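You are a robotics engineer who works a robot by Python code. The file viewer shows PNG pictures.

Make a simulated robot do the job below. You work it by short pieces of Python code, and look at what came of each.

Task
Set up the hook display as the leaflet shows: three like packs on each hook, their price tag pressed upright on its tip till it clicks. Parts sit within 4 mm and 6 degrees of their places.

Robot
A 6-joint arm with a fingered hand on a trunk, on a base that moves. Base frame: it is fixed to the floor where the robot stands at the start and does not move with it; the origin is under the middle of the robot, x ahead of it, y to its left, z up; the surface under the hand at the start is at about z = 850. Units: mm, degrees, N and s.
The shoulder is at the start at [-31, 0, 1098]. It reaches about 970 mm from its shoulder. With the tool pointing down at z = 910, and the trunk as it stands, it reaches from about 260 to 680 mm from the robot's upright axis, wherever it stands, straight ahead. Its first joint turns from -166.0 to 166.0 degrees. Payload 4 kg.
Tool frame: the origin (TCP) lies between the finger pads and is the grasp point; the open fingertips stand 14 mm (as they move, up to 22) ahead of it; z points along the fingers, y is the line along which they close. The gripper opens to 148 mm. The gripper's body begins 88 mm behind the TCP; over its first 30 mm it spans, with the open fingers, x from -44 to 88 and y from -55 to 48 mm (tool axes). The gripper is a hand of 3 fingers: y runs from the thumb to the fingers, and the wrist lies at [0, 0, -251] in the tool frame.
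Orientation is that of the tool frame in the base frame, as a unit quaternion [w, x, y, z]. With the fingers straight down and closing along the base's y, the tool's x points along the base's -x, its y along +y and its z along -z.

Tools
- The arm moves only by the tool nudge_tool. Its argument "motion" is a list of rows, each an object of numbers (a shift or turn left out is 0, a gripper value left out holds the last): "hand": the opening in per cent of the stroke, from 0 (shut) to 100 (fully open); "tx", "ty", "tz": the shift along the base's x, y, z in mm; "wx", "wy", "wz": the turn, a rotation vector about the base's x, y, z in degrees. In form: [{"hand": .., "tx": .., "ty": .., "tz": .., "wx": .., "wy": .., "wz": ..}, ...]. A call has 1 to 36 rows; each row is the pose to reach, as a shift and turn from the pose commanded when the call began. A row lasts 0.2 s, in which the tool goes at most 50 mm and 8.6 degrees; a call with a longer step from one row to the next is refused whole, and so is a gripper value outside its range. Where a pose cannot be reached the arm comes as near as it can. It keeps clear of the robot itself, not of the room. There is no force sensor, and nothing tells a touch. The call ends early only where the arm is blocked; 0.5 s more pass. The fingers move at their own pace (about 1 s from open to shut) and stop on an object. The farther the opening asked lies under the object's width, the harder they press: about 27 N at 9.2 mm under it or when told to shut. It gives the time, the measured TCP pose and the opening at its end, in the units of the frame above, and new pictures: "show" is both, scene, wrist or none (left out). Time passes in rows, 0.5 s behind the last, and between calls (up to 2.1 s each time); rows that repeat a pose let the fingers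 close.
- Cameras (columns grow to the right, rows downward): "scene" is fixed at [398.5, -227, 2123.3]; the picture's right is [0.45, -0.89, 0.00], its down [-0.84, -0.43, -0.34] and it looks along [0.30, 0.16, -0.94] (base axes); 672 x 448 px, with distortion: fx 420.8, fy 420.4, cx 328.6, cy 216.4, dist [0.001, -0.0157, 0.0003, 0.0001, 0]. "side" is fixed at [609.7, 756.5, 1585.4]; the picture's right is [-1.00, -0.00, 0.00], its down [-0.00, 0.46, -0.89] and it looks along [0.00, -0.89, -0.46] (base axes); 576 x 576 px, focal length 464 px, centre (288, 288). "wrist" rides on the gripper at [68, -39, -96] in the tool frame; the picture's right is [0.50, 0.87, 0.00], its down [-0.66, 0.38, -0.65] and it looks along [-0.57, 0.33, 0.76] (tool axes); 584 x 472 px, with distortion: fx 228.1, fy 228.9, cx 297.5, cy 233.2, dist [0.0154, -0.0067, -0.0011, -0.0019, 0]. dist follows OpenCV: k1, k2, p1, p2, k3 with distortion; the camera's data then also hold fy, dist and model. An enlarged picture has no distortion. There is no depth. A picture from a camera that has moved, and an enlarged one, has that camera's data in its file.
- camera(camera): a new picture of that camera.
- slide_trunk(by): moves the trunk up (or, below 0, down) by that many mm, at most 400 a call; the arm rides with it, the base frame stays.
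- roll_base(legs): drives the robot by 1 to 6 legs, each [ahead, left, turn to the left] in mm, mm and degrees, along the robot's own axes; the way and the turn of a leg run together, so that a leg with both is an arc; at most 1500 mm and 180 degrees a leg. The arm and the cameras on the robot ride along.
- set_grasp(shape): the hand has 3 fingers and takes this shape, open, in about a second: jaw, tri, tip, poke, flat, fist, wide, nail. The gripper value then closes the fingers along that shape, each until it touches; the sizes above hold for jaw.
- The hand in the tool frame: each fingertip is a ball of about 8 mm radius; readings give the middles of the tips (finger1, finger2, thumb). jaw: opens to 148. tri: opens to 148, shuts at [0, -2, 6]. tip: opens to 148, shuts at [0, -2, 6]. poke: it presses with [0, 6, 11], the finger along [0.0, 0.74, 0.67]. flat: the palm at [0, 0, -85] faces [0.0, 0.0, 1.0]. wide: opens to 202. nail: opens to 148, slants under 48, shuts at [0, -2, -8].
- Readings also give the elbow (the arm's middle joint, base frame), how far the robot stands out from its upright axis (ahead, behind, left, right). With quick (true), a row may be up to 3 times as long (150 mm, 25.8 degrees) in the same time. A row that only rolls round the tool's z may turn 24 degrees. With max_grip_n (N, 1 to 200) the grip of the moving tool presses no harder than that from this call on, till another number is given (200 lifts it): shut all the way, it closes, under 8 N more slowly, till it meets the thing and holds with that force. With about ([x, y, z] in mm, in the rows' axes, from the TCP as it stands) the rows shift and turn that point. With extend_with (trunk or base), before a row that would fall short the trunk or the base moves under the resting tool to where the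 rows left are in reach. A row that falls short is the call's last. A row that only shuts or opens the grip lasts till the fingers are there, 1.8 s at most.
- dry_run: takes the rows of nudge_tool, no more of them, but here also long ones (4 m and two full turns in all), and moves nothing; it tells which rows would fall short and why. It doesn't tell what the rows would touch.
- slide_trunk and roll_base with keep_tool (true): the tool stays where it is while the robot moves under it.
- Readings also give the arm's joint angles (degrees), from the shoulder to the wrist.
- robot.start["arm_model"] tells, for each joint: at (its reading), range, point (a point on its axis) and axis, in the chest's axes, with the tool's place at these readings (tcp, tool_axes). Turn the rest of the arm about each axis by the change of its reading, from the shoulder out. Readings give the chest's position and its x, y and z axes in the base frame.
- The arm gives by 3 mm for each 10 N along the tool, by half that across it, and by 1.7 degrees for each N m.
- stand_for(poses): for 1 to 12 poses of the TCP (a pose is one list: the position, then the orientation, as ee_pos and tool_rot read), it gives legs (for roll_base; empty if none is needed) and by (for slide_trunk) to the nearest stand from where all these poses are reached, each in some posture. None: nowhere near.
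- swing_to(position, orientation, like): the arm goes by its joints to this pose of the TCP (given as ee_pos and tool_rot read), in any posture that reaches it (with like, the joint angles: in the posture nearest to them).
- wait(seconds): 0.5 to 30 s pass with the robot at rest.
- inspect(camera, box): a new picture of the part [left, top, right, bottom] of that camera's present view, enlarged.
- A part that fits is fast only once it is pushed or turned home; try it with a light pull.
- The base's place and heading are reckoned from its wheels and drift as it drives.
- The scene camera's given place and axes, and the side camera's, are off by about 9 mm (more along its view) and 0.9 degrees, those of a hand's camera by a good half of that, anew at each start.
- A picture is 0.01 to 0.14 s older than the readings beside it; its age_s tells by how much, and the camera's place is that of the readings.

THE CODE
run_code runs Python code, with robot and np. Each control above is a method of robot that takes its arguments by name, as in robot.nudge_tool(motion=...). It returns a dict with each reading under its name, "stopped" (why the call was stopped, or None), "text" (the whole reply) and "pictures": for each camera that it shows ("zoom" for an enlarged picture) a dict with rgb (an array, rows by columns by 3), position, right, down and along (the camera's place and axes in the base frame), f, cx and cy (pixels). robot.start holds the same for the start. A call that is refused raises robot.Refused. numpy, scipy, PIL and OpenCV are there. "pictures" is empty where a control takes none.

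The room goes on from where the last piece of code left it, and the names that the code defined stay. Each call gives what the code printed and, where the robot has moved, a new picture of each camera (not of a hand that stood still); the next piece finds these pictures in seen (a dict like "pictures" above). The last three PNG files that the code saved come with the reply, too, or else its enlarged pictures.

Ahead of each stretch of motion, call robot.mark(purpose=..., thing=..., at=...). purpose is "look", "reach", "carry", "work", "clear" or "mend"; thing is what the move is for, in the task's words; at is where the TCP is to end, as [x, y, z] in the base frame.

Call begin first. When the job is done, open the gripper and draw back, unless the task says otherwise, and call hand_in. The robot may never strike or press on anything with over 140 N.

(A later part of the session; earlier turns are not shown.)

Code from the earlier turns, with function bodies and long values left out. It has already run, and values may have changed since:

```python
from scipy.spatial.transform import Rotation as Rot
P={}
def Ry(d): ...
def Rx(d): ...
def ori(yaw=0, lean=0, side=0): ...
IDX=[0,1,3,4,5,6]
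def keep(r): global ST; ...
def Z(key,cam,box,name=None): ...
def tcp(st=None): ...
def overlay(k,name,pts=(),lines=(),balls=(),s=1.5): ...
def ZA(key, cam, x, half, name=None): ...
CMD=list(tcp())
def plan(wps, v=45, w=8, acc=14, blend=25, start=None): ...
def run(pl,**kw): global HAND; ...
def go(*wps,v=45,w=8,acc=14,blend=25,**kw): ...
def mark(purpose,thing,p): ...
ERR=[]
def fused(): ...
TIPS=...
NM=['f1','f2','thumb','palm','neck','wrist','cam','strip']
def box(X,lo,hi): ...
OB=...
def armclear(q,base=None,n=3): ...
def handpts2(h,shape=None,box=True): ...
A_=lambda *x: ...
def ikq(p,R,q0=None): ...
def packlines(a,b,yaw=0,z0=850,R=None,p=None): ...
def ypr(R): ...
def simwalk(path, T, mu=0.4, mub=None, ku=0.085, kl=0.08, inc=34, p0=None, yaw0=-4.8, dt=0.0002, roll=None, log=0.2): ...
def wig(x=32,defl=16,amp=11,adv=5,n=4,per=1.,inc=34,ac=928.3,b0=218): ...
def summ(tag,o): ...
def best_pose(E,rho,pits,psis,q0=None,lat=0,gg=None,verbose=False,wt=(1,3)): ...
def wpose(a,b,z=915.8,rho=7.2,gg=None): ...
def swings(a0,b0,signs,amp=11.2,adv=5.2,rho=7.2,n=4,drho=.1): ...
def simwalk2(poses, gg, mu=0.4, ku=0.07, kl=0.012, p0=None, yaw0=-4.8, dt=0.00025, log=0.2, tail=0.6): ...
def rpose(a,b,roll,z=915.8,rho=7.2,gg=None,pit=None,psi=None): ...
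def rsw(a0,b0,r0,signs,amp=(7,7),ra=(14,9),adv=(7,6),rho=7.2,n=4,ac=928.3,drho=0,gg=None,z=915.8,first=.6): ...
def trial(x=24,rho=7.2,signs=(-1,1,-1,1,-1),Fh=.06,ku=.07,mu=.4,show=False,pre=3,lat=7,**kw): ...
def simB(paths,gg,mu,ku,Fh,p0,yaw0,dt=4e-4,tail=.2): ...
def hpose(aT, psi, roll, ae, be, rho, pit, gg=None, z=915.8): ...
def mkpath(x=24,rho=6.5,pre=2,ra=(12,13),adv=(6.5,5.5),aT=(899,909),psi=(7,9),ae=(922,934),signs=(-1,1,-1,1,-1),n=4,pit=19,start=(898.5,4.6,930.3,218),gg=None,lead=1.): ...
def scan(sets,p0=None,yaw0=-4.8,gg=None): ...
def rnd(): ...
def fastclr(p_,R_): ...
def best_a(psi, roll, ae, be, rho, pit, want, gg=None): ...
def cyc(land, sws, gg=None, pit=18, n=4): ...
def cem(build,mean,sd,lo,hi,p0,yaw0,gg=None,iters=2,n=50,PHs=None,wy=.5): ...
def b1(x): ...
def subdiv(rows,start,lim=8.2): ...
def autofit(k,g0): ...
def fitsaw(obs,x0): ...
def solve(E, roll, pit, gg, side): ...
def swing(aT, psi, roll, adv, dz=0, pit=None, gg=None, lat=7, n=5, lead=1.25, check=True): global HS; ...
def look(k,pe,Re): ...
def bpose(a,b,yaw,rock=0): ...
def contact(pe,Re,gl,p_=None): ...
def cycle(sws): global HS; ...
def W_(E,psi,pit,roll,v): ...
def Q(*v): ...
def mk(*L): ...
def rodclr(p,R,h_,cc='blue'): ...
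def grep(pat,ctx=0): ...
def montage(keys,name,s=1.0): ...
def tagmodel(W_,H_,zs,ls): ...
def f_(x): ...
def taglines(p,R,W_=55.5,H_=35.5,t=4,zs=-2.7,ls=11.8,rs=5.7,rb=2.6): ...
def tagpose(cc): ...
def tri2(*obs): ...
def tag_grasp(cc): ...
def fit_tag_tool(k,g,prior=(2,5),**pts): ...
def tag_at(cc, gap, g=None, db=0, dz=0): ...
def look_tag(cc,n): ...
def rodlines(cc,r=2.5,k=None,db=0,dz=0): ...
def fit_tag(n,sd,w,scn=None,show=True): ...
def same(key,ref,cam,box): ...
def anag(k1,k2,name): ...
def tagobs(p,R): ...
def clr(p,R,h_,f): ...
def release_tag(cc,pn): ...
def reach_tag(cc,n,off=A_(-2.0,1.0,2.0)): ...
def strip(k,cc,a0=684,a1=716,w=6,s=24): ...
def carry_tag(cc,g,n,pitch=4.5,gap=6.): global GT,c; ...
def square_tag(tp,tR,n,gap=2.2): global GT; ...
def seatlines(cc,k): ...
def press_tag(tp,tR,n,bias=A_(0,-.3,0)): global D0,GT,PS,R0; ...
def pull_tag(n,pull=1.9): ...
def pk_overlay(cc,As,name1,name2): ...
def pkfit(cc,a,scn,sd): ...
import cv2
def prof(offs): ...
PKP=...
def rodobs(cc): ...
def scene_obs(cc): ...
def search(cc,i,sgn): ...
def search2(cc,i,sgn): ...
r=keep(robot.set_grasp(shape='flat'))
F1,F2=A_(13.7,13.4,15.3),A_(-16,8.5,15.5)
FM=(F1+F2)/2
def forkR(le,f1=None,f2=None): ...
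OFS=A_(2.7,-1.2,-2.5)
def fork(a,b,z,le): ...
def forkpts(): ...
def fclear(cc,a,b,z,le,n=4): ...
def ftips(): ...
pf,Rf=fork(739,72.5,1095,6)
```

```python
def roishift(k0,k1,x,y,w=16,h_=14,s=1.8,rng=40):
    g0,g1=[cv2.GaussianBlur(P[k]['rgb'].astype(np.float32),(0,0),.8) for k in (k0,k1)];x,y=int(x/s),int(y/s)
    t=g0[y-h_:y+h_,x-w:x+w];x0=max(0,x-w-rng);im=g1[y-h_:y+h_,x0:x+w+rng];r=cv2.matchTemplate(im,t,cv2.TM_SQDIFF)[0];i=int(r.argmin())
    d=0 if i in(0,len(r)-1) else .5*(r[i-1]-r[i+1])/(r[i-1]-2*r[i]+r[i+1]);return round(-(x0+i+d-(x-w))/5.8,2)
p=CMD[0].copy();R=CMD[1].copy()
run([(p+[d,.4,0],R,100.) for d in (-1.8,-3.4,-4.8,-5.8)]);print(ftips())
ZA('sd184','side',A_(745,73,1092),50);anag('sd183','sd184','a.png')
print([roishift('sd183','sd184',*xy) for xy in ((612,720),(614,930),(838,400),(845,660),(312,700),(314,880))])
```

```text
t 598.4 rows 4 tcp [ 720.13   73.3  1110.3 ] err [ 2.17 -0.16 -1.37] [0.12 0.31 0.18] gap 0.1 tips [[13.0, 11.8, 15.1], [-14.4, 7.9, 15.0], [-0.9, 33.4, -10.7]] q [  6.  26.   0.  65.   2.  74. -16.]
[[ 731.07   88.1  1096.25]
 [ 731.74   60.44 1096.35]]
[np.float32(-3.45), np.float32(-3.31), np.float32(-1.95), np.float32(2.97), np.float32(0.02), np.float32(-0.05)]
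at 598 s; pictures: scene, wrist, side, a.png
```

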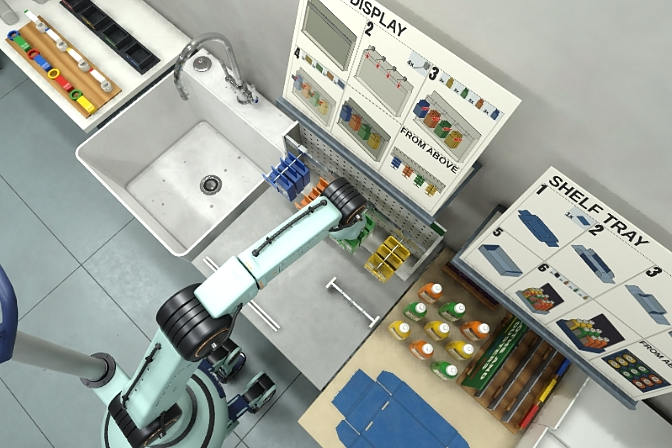

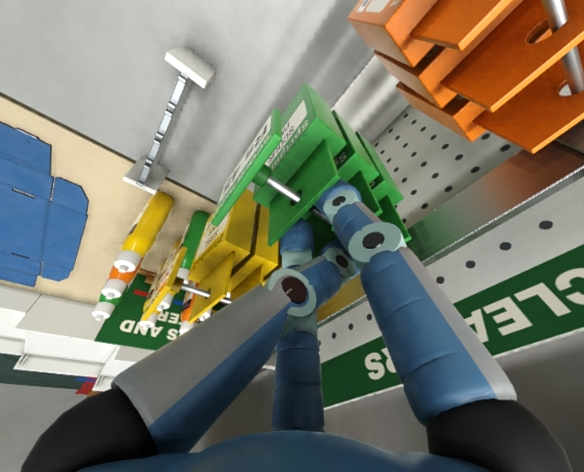

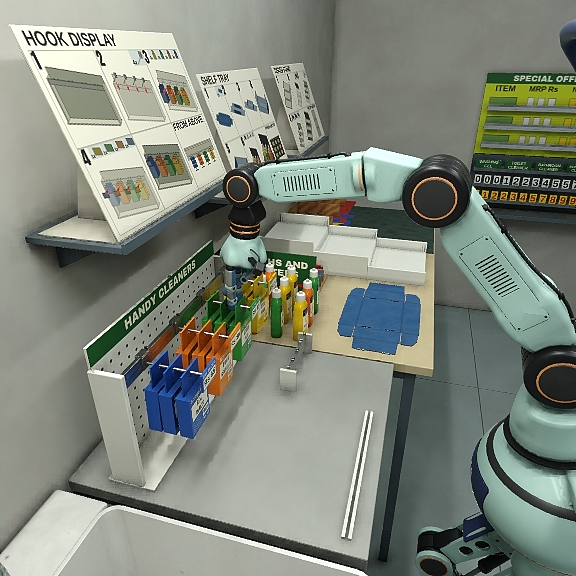

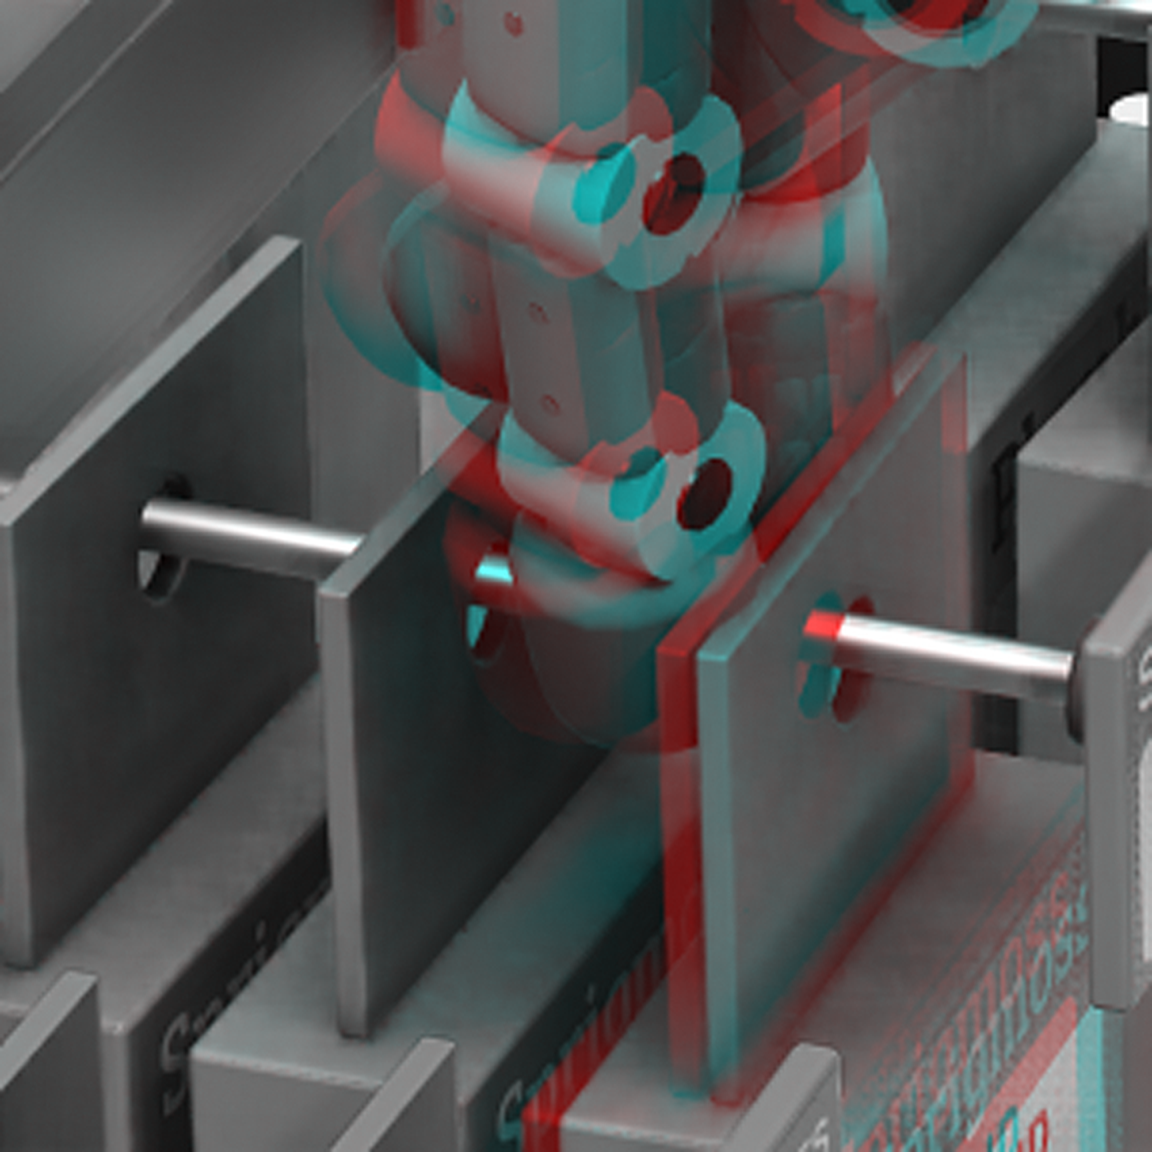

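```python
F1,F2=[A_(*t) for t in ST['fingertips'][:2]];FM=(F1+F2)/2
p=CMD[0].copy();R=CMD[1].copy()
p1,R1=fork(769,72.8,1096,7);pe,_=fork(763.2,72.8,1096,7)
mark('mend','middle green pack, 3 mm too deep',pe+OFS)
go((p+[4.5,0,2],R,100.,6),(p+[6,0,25],R,100.,14),(p1+[0,0,23],R1,100.,14),(p1,R1,100.,7),v=16,w=4,acc=6,blend=7)
print(ftips())
ZA('sd185','side',A_(745,73,1092),50)
run([(p1+(pe-p1)*t,R1,100.) for t in (.3,.58,.83,1)]);print(ftips())
ZA('sd186','side',A_(745,73,1092),50);anag('sd183','sd186','a.png')
print([roishift('sd183','sd186',*xy) for xy in ((612,720),(614,930),(838,400),(312,700),(314,880),(12,700))])
```

```text
t 600.6 rows 10 tcp [ 756.35   72.31 1110.7 ] err [ 1.66 -0.99 -1.54] [0.32 0.04 0.02] gap 0.1 tips [[13.0, 11.8, 15.1], [-14.4, 7.9, 15.0], [-0.9, 33.4, -10.7]] q [  6.  33.   0.  54.   2.  78. -14.]
[[ 767.95   86.93 1096.99]
 [ 767.96   59.25 1096.93]]
t 601.7 rows 4 tcp [ 751.89   72.8  1110.2 ] err [ 3.   -0.5  -2.04] [ 0.19 -0.16  0.09] gap 0.1 tips [[13.0, 11.8, 15.1], [-14.4, 7.9, 15.0], [-0.9, 33.4, -10.7]] q [  6.  32.   0.  56.   2.  77. -14.]
[[ 763.51   87.4  1096.49]
 [ 763.55   59.72 1096.5 ]]
Traceback (most recent call last):
  File "code446", line 10, in <module>
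    print([roishift('sd183','sd186',*xy) for xy in ((612,720),(614,930),(838,400),(312,700),(314,880),(12,700))])
           ~~~~~~~~^^^^^^^^^^^^^^^^^^^^^
  File "code445", line 3, in roishift
    t=g0[y-h_:y+h_,x-w:x+w];x0=max(0,x-w-rng);im=g1[y-h_:y+h_,x0:x+w+rng];r=cv2.matchTemplate(im,t,cv2.TM_SQDIFF)[0];i=int(r.argmin())
                                                                            ~~~~~~~~~~~~~~~~~^^^^^^^^^^^^^^^^^^^^
cv2.error: OpenCV(4.12.0) /io/opencv/modules/imgproc/src/templmatch.cpp:587: error: (-215:Assertion failed) corr.rows <= img.rows + templ.rows - 1 && corr.cols <= img.cols + templ.cols - 1 in function 'crossCorr'
at 602 s; pictures: scene, wrist, side, a.png
```

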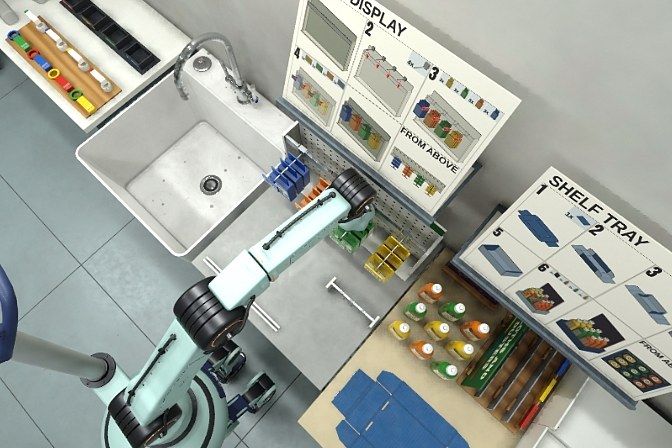

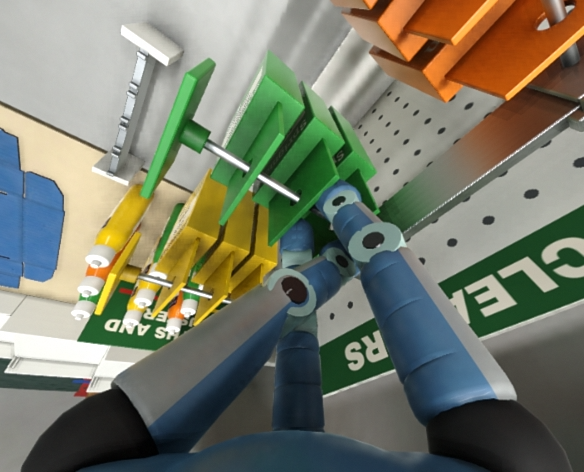

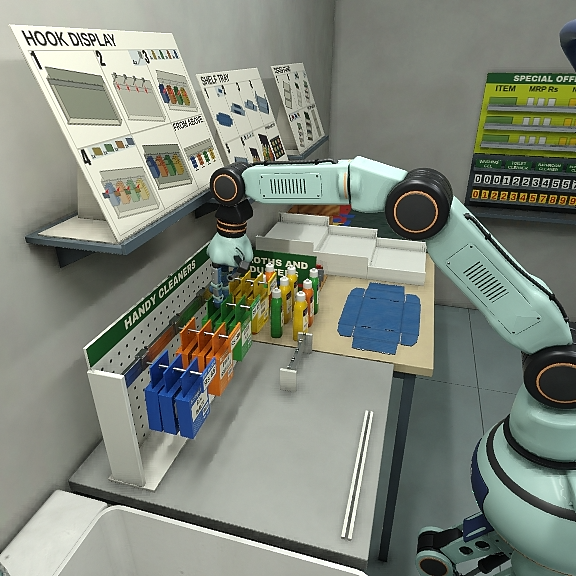

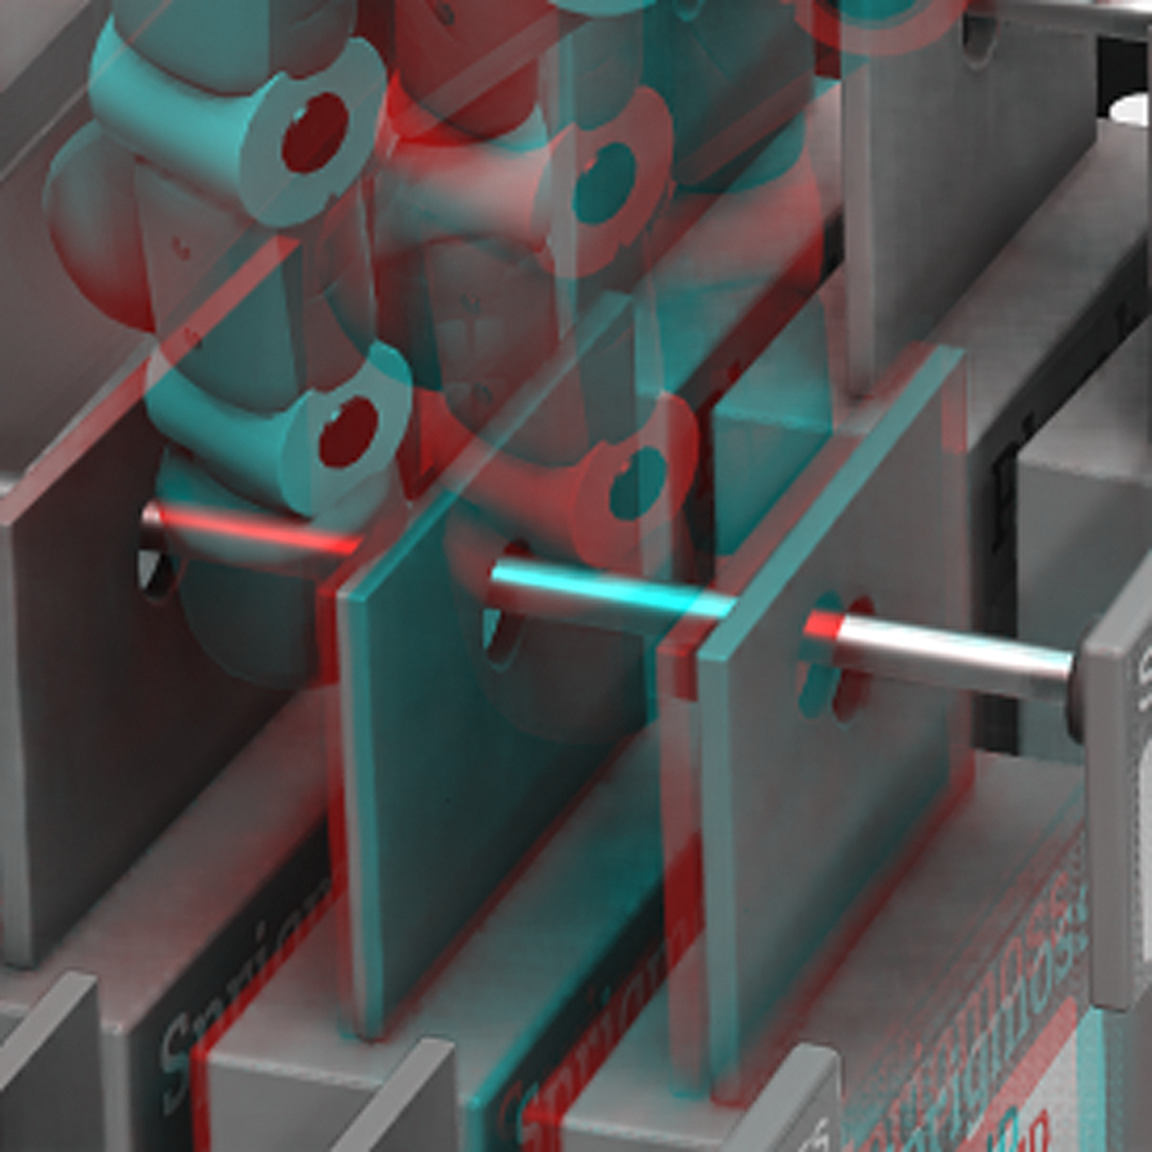

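```python
bb=TIPS['green'][1]
def brk(bb,a0=805,a1=820,z0=1072,z1=1113,w=12):
    return [[A_(a0,bb+w,z0),A_(a0,bb+w,z1),A_(a0,bb-w,z1),A_(a0,bb-w,z0),A_(a0,bb+w,z0)],[A_(a0,bb+w,z1),A_(a1,bb+w,z1),A_(a1,bb-w,z1),A_(a0,bb-w,z1)]]
ZA('sd187','side',A_(795,73,1100),36);overlay('sd187','a.png',lines=brk(bb)+packlines(0,0,p=PKP['green'][0][0],R=Rx(2.4)@Ry(-1.2))[3:],s=1.8)
overlay('fcg181','b.png',lines=brk(bb)+packlines(0,0,p=PKP['green'][0][0],R=Rx(2.4)@Ry(-1.2))[3:],s=2)
ZA('w187','wrist',A_(805,193,1095),40);overlay('w187','c.png',lines=brk(TIPS['orange'][1]),s=1.6);None
```

```text
at 602 s; pictures: a.png, b.png, c.png
```

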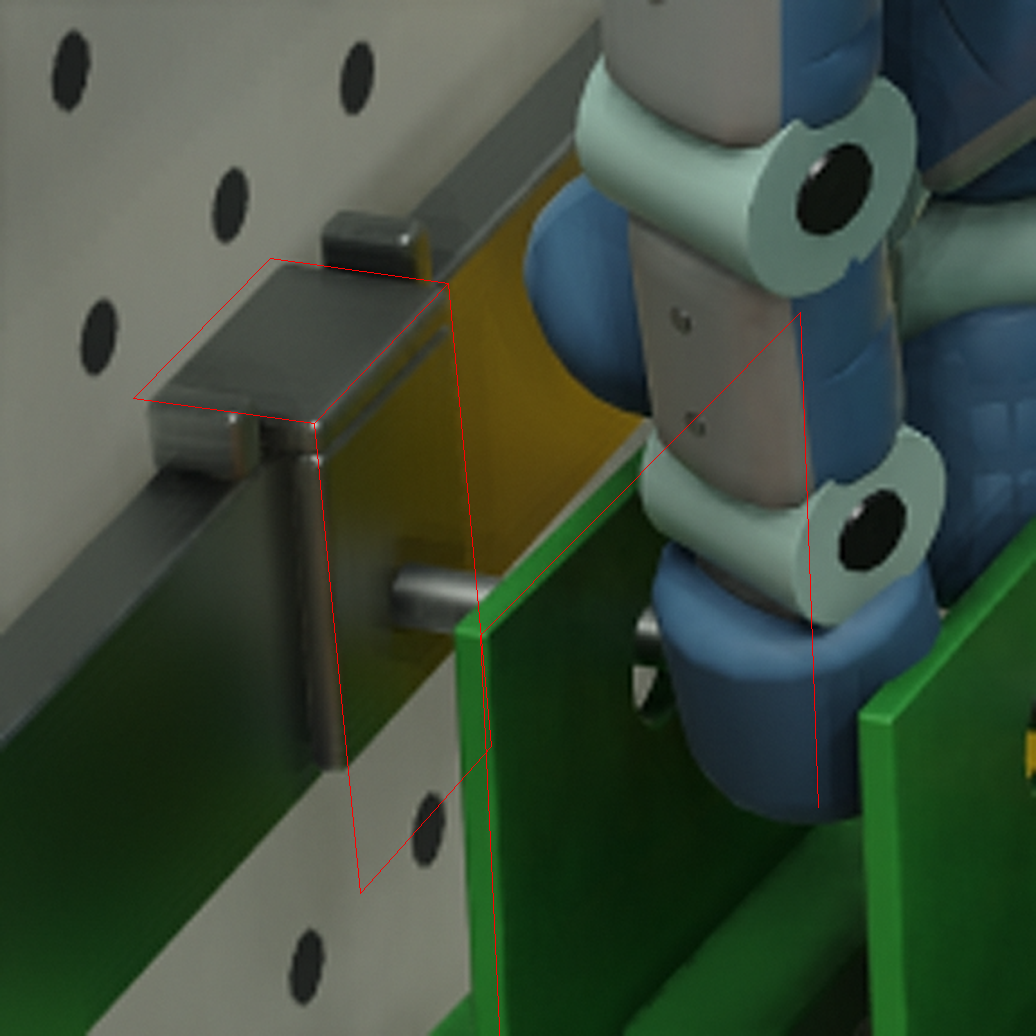

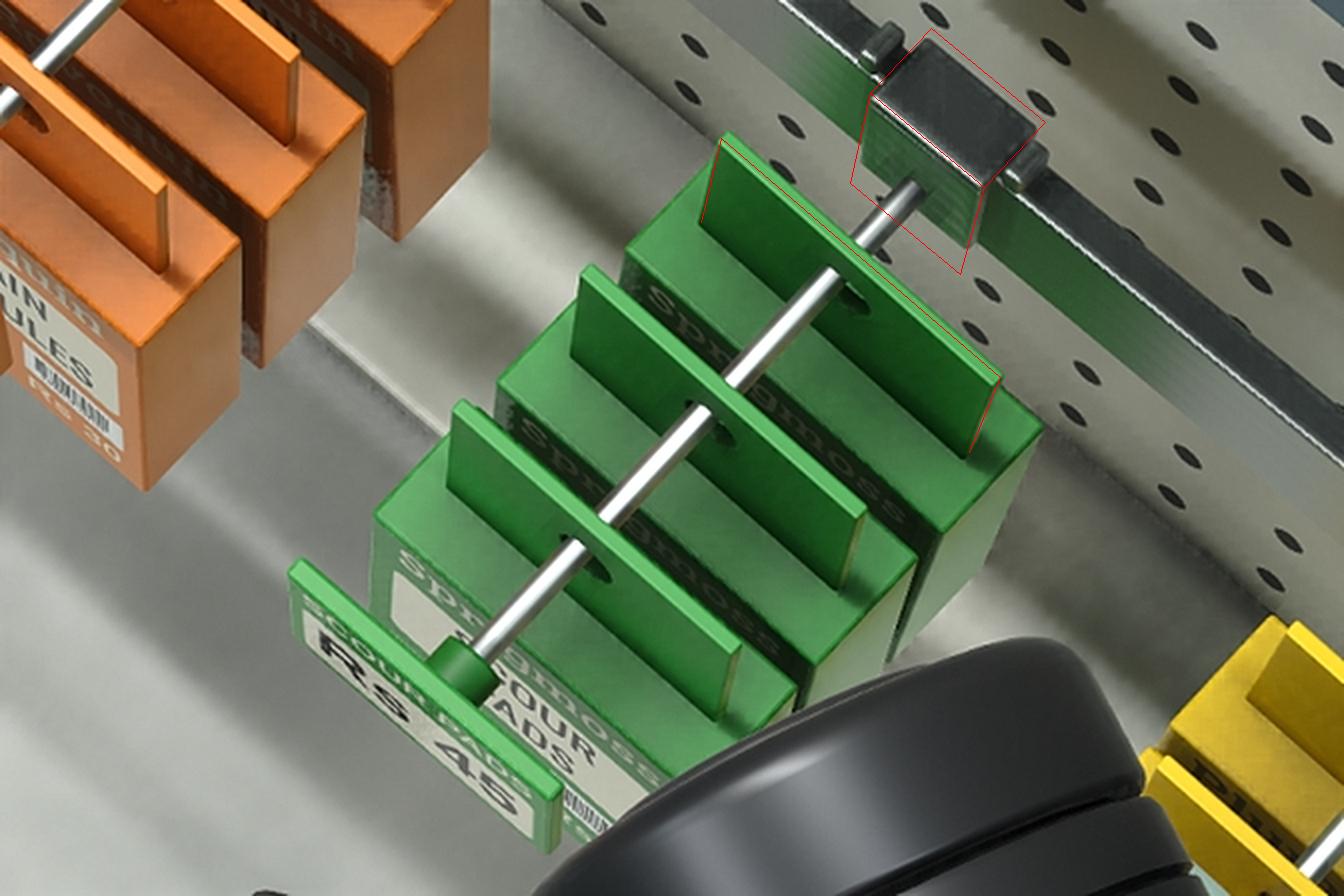

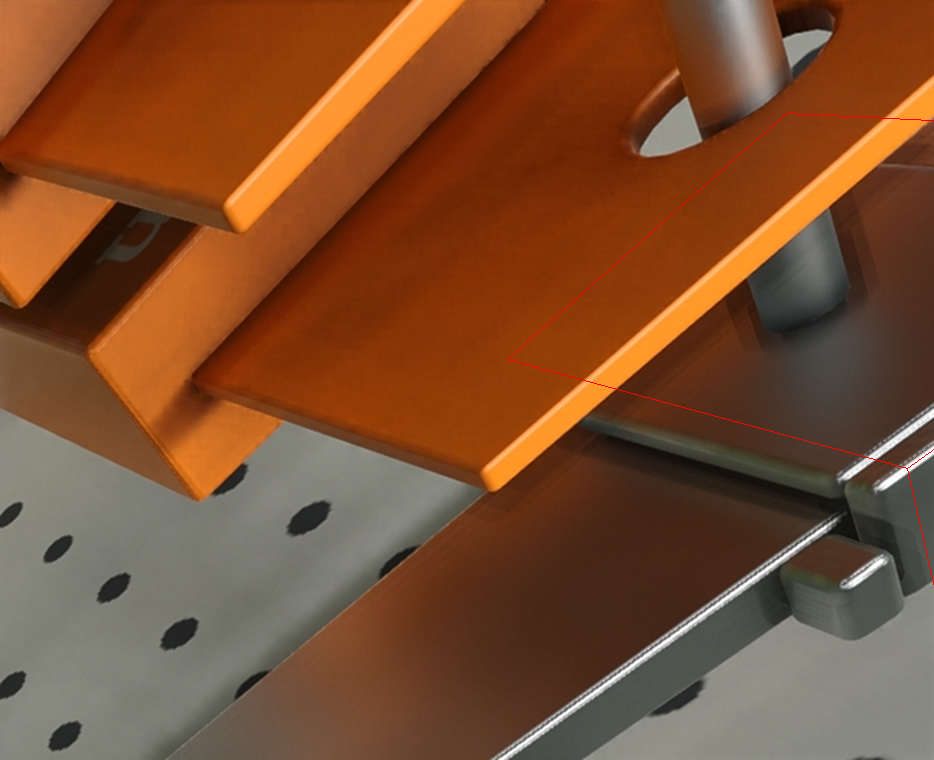

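```python
fclear('green',796,73,1120,12);fclear('green',795.8,73,1104.5,12)
p=CMD[0].copy();R=CMD[1].copy()
p2,R2=fork(796.5,73.0,1114.5,12)
mark('mend','back green pack, 3 mm too deep',p2+OFS+[-3,0,-10])
go((p+[4.5,0,2],R,100.,6),(p+[6,0,25],R,100.,14),(p2+[-1.5,0,7],R2,100.,12),(p2,R2,100.,5),v=16,w=4,acc=6,blend=6)
fused();print(ftips())
ZA('sd188','side',A_(795,73,1100),36);overlay('sd188','a.png',lines=brk(bb,805.2,819,1082,1112.7,11.7),balls=[(t,8) for t in ftips()],s=1.8)
Z('w188','wrist',[260,140,400,253]);overlay('w188','b.png',lines=brk(bb,805.2,819,1082,1112.7,11.7)+packlines(0,0,p=PKP['green'][0][0],R=Rx(2.4)@Ry(-1.2))[3:],balls=[(t,8) for t in ftips()],s=1.8);None
```

```text
green 796 1120 12 [ 783.2   72.3 1132.7] [(3.0, 'brk', 'f1', 1120), (9.1, 'p0', 'f1', 1120), (20.7, 'rod', 'f1', 1120), (35.0, 'p1', 'f1', 1120)] [(15.1, 'shelf', 'wrist')] [  6.  34.  48.   2.  77. -14.] 0.0
green 795.8 1104.5 12 [ 783.    72.3 1117.2] [(0.2, 'p0', 'f1', 1104), (0.9, 'brk', 'f1', 1104), (7.9, 'rod', 'f1', 1104), (31.0, 'p1', 'f1', 1114)] [(15.3, 'shelf', 'wrist')] [  6.  34.  51.   2.  74. -14.] 0.0
t 603.7 rows 8 tcp [ 783.67   72.2  1129.2 ] err [ 2.63 -1.3  -0.47] [-0.04 -0.1  -0.05] gap 0.1 tips [[13.0, 11.8, 15.1], [-14.4, 7.9, 15.0], [-0.9, 33.4, -10.7]] q [  6.  34.   0.  48.   2.  77. -14.]
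read-CMD [ 2.63 -1.3  -0.47] cam-CMD [ 2.82 -2.49  0.24]
[[ 796.46   86.72 1116.49]
 [ 796.44   59.04 1116.61]]
at 604 s; pictures: scene, wrist, side, a.png, b.png
```

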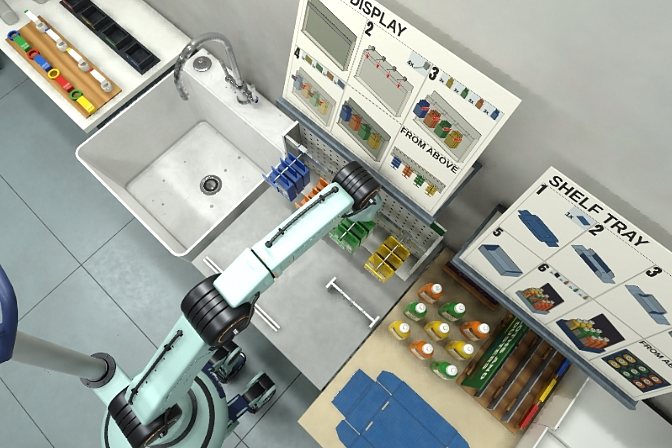

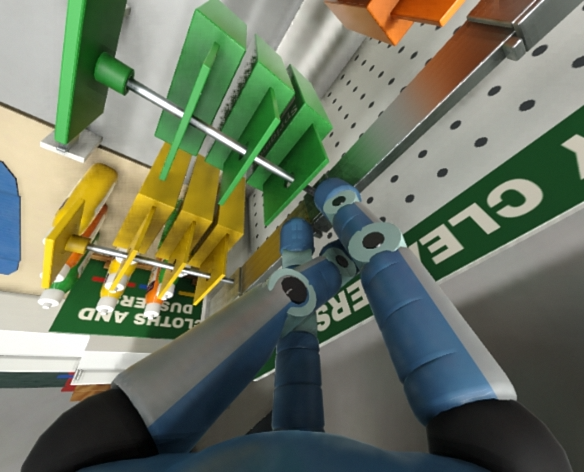

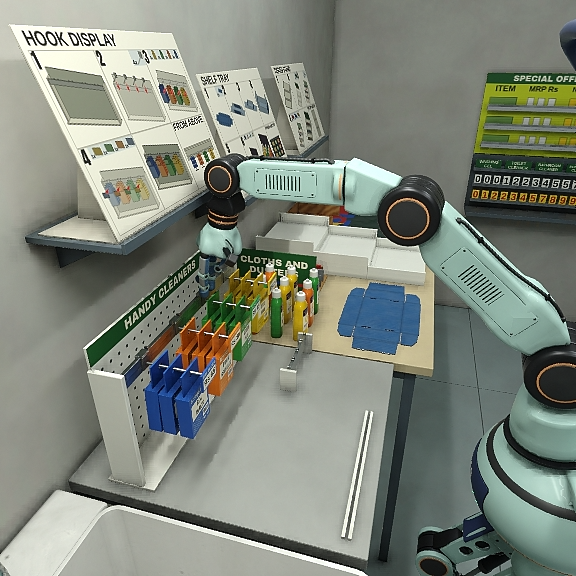

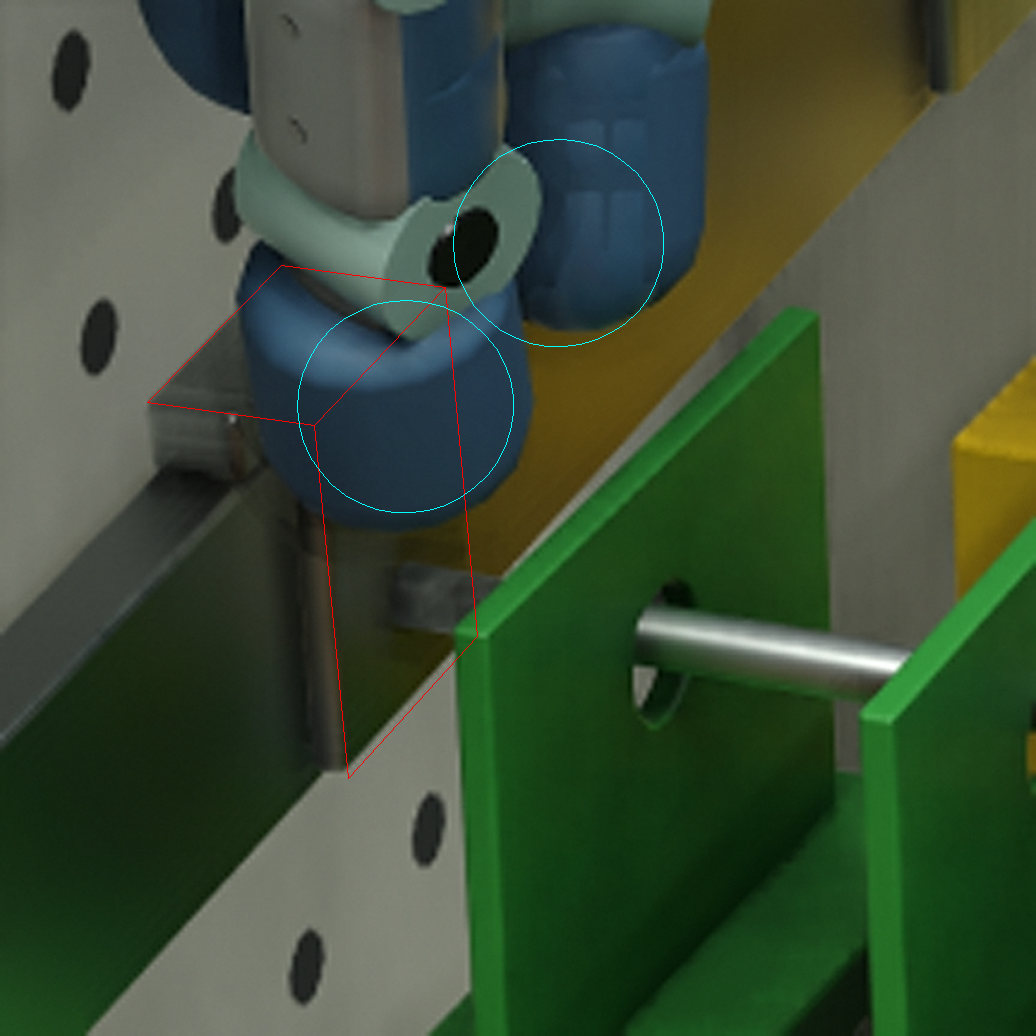

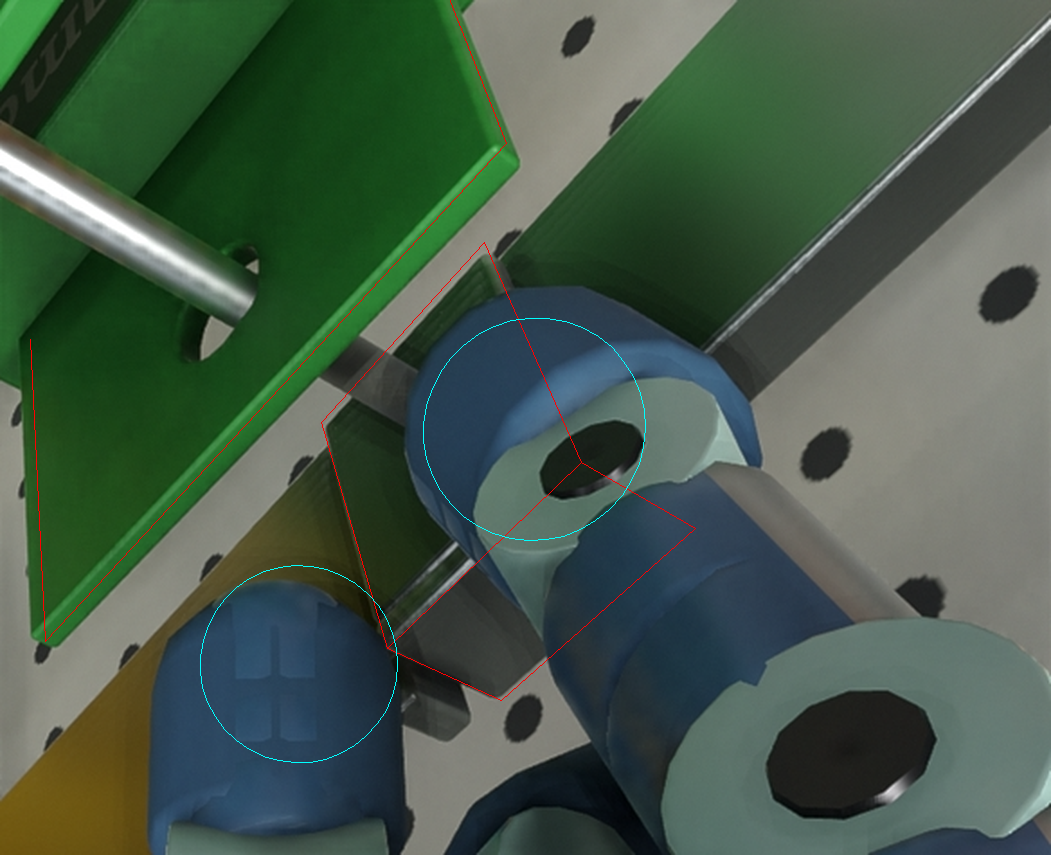

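```python
p=CMD[0].copy();R=CMD[1].copy()
run([(p+d,R,100.) for d in (A_(-.5,0,-2.5),A_(-.6,.1,-5.5),A_(-.5,.2,-8.2),A_(-.4,.3,-10.2),A_(-.4,.3,-11.2))]);print(ftips())
ZA('sd189','side',A_(795,73,1100),36);anag('sd188','sd189','a.png')
Z('w189','wrist',[260,140,400,253]);overlay('w189','b.png',lines=brk(bb,805.2,819,1082,1112.7,11.7)+packlines(0,0,p=PKP['green'][0][0],R=Rx(2.4)@Ry(-1.2))[3:],balls=[(t,8) for t in ftips()],s=1.8);None
```

```text
t 604.9 rows 5 tcp [ 783.5    72.05 1117.4 ] err [ 2.86 -1.75 -1.07] [-0.04 -0.1  -0.05] gap 0.1 tips [[13.0, 11.8, 15.1], [-14.4, 7.9, 15.0], [-0.9, 33.4, -10.7]] q [  6.  34.   0.  51.   2.  74. -14.]
[[ 796.3    86.57 1104.69]
 [ 796.27   58.9  1104.81]]
at 605 s; pictures: scene, wrist, side, a.png, b.png
```

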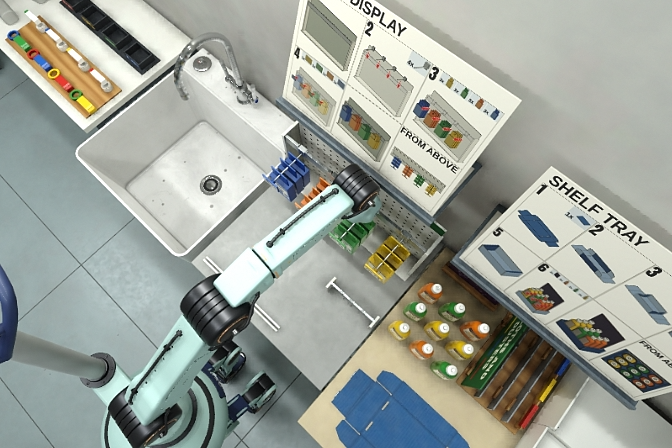

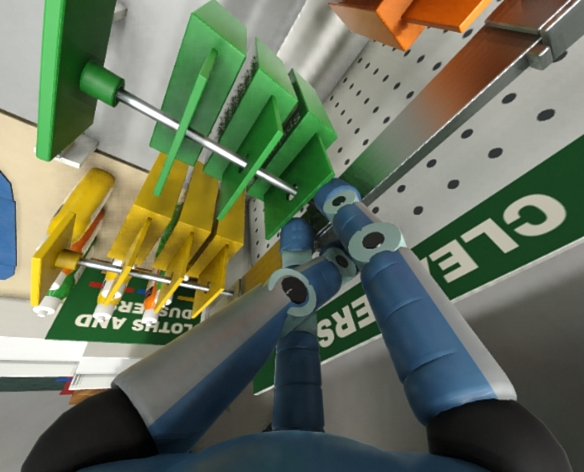

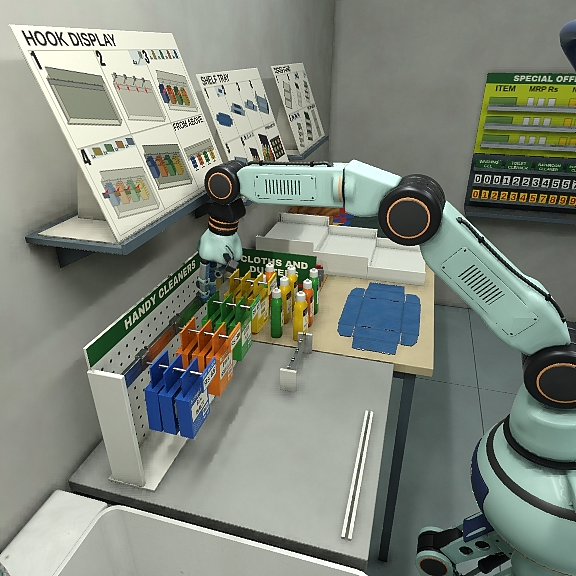

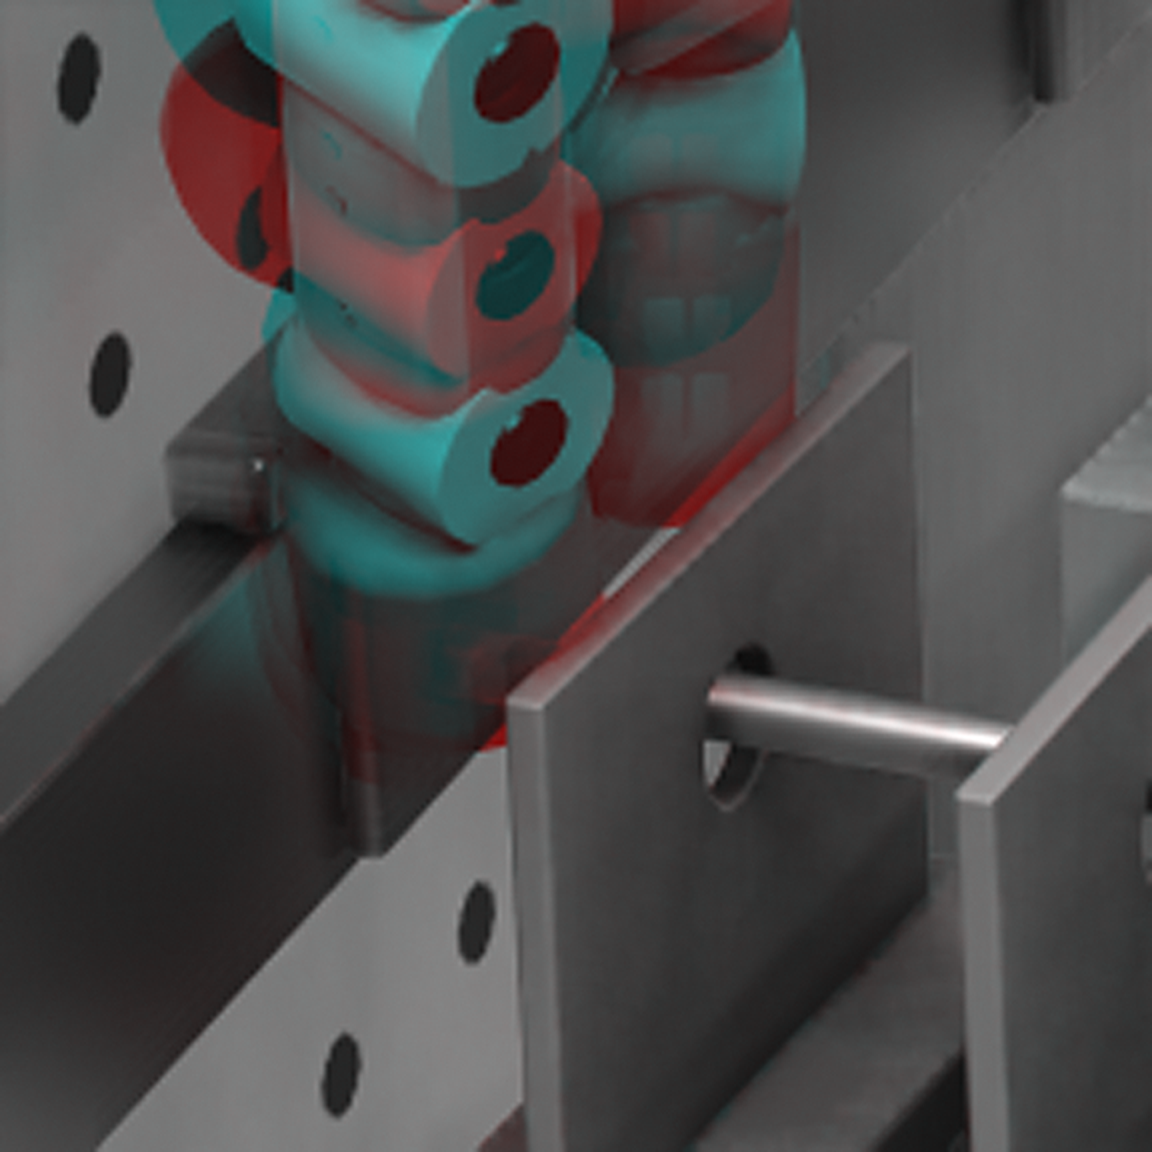

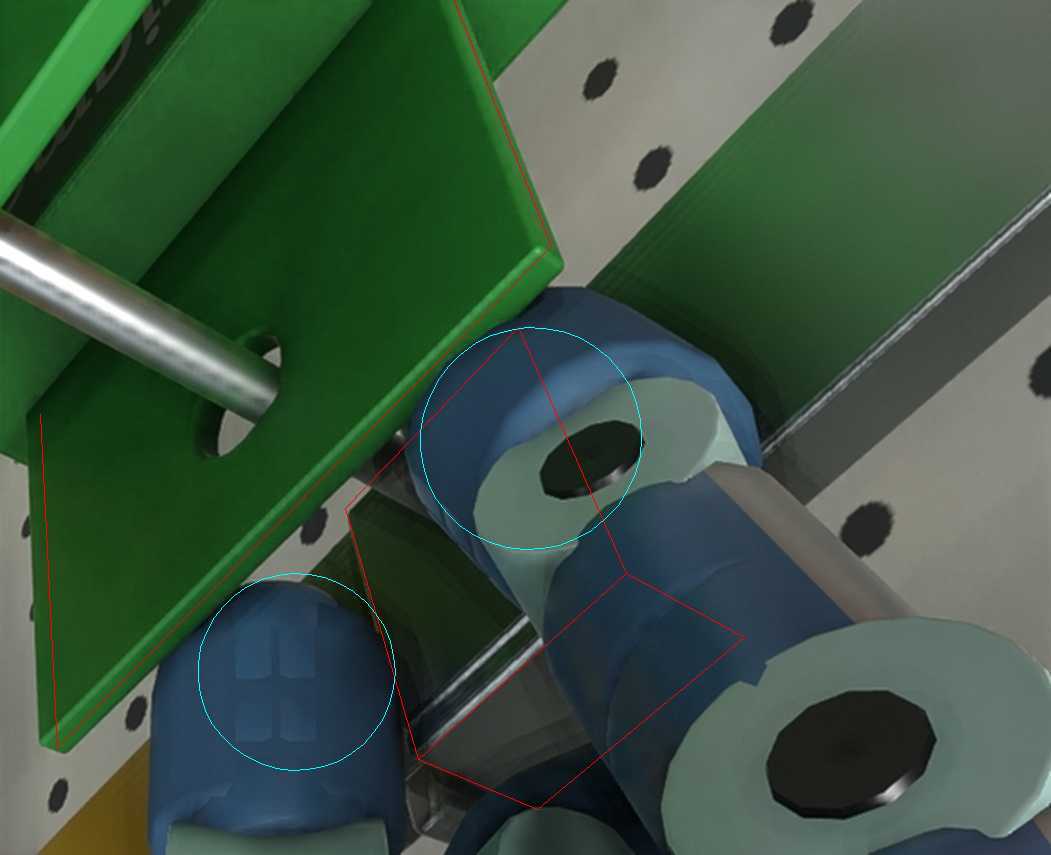

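```python
p=CMD[0].copy();R=CMD[1].copy()
run([(p+d,R,100.) for d in (A_(-.6,0,-1.2),A_(-1.9,0,-1.2),A_(-3.1,0,-.9),A_(-4.1,0,-.5))]);print(ftips())
ZA('sd190','side',A_(795,73,1100),36);anag('sd188','sd190','a.png')
```

```text
t 605.9 rows 4 tcp [ 778.58   73.46 1116.3 ] err [ 2.05 -0.34 -1.67] [-0.04 -0.1  -0.05] gap 0.1 tips [[13.0, 11.8, 15.1], [-14.4, 7.9, 15.0], [-0.9, 33.4, -10.7]] q [  6.  33.   0.  53.   2.  73. -14.]
[[ 791.38   87.98 1103.59]
 [ 791.36   60.3  1103.71]]
at 606 s; pictures: scene, wrist, side, a.png
```

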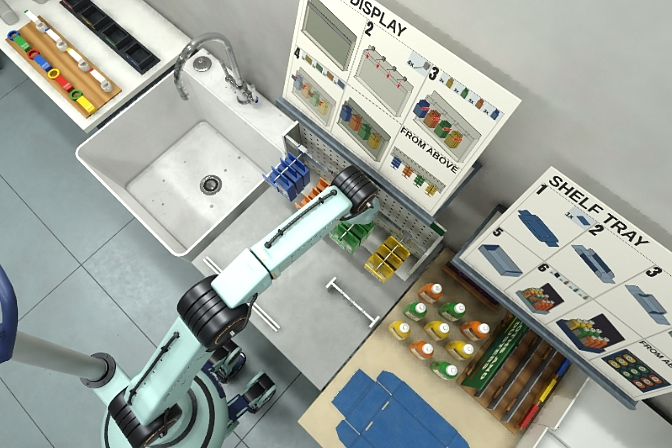

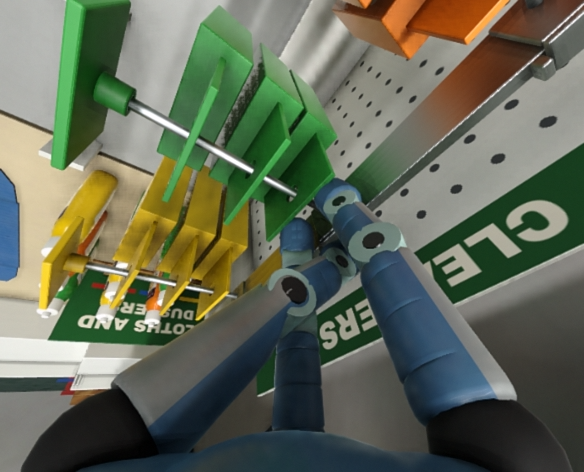

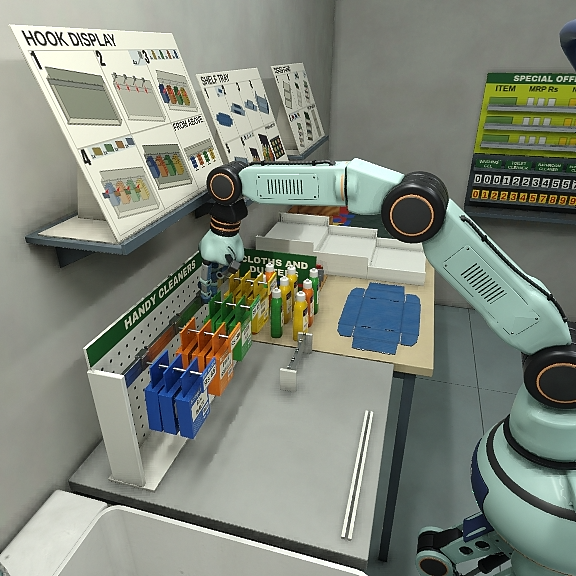

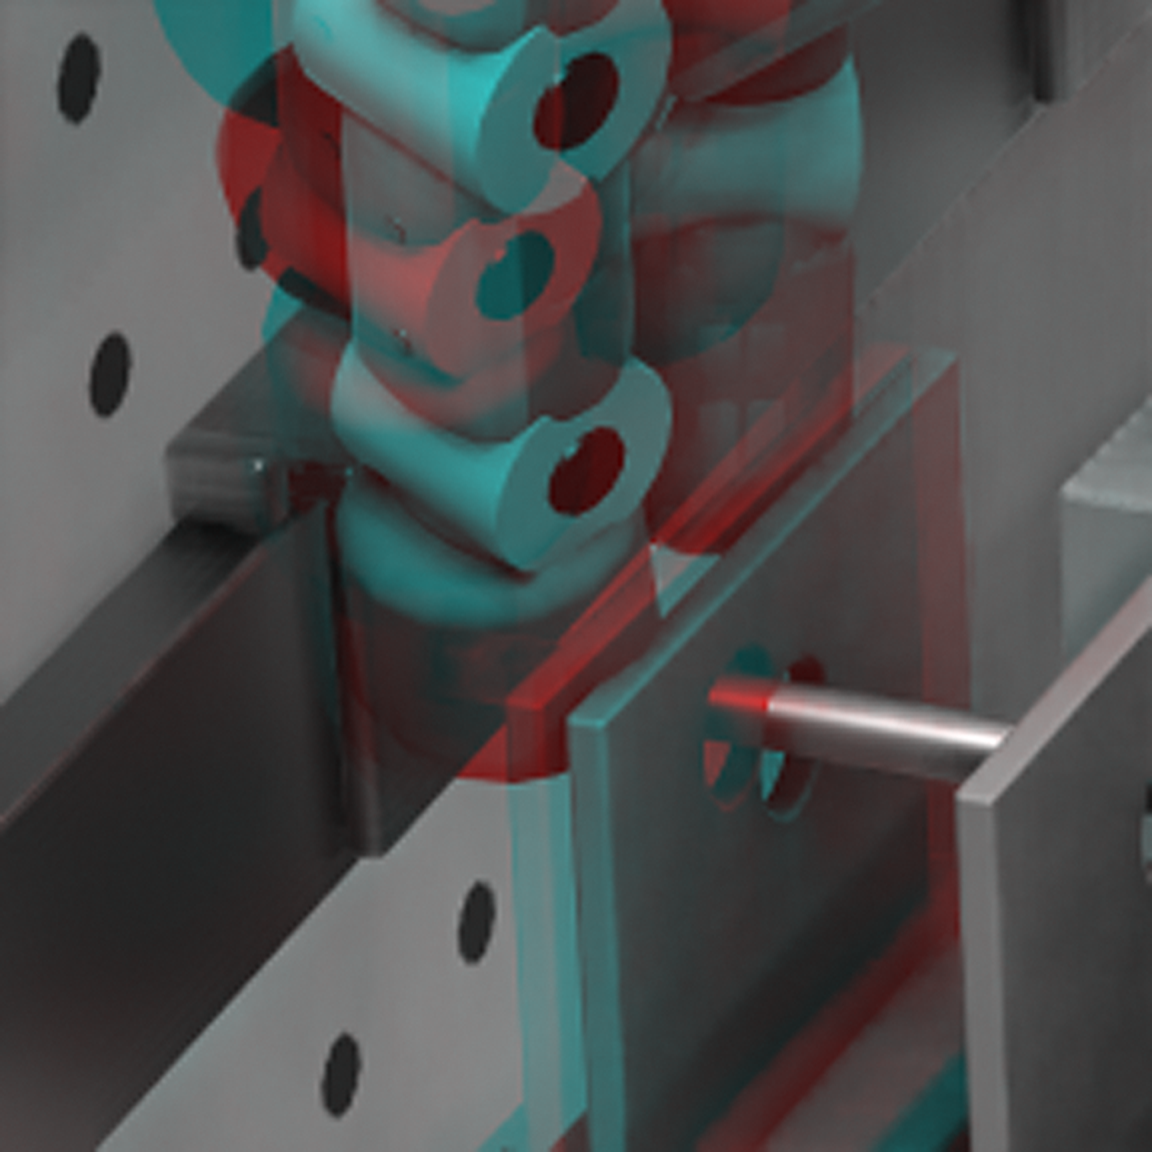

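```python
p=CMD[0].copy();R=CMD[1].copy()
p3,R3=fork(736.5,193.3,1096,5)
fclear('orange',736.5,193,1096,5)
mark('mend','middle orange pack, 2.5 mm too shallow',p3+OFS+[5,0,0])
pl=plan([(p+[1.6,0,3],R,100.,5),(p+[1,0,21],R,100.,14),(p3+[8,-25,30],R3,100.),(p3+[0,0,22],R3,100.,14),(p3,R3,100.,7)],v=34,w=5,acc=7,blend=10)
for q_ in pl: print(np.round(q_[0]+OFS+q_[1]@FM,1),end=' ')
print()
run(pl);fused();print(ftips())
ZA('sd191','side',A_(750,193,1092),50);overlay('sd191','a.png',lines=sum([packlines(0,0,p=p_,R=Rx(ro)@Ry(-1.2))[3:] for p_,ro in PKP['orange']],[]),balls=[(t,8) for t in ftips()],s=1.8);None
```

```text
orange 736.5 1096 5 [ 725.4  192.3 1110.1] [(3.3, 'p1', 'f2', 1105), (3.8, 'rod', 'f1', 1096), (6.2, 'p2', 'f1', 1105), (24.5, 'p0', 'thumb', 1124)] [(41.7, 'shelf', 'wrist')] [-6. 28. 62. -2. 76. -1.] 0.0
[ 793.5   73.3 1106.9] [ 793.2   73.3 1116.8] [ 789.5   80.2 1123.9] [ 780.    98.8 1124.4] [ 767.4  123.6 1124.9] [ 755.3  147.1 1125.5] [ 746.6  164.5 1125.6] [ 741.6  177.3 1123.1] [ 738.   188.5 1118.8] [ 736.8  192.3 1113.8] [ 736.5  193.3 1107.7] [ 736.5  193.3 1100.7] [ 736.5  193.3 1096. ] 
t 609.2 rows 13 tcp [ 724.26  193.74 1110.  ] err [ 1.59 -0.06 -2.63] [-0.19  0.17  0.08] gap 0.1 tips [[13.0, 11.8, 15.1], [-14.4, 7.9, 15.0], [-0.9, 33.4, -10.7]] q [-6. 28.  0. 62. -2. 76. -1.]
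read-CMD [ 1.59 -0.06 -2.63] cam-CMD [ 1.27 -1.63 -0.92]
[[ 735.33  208.25 1095.73]
 [ 735.37  180.57 1095.93]]
at 609 s; pictures: scene, wrist, side, a.png
```

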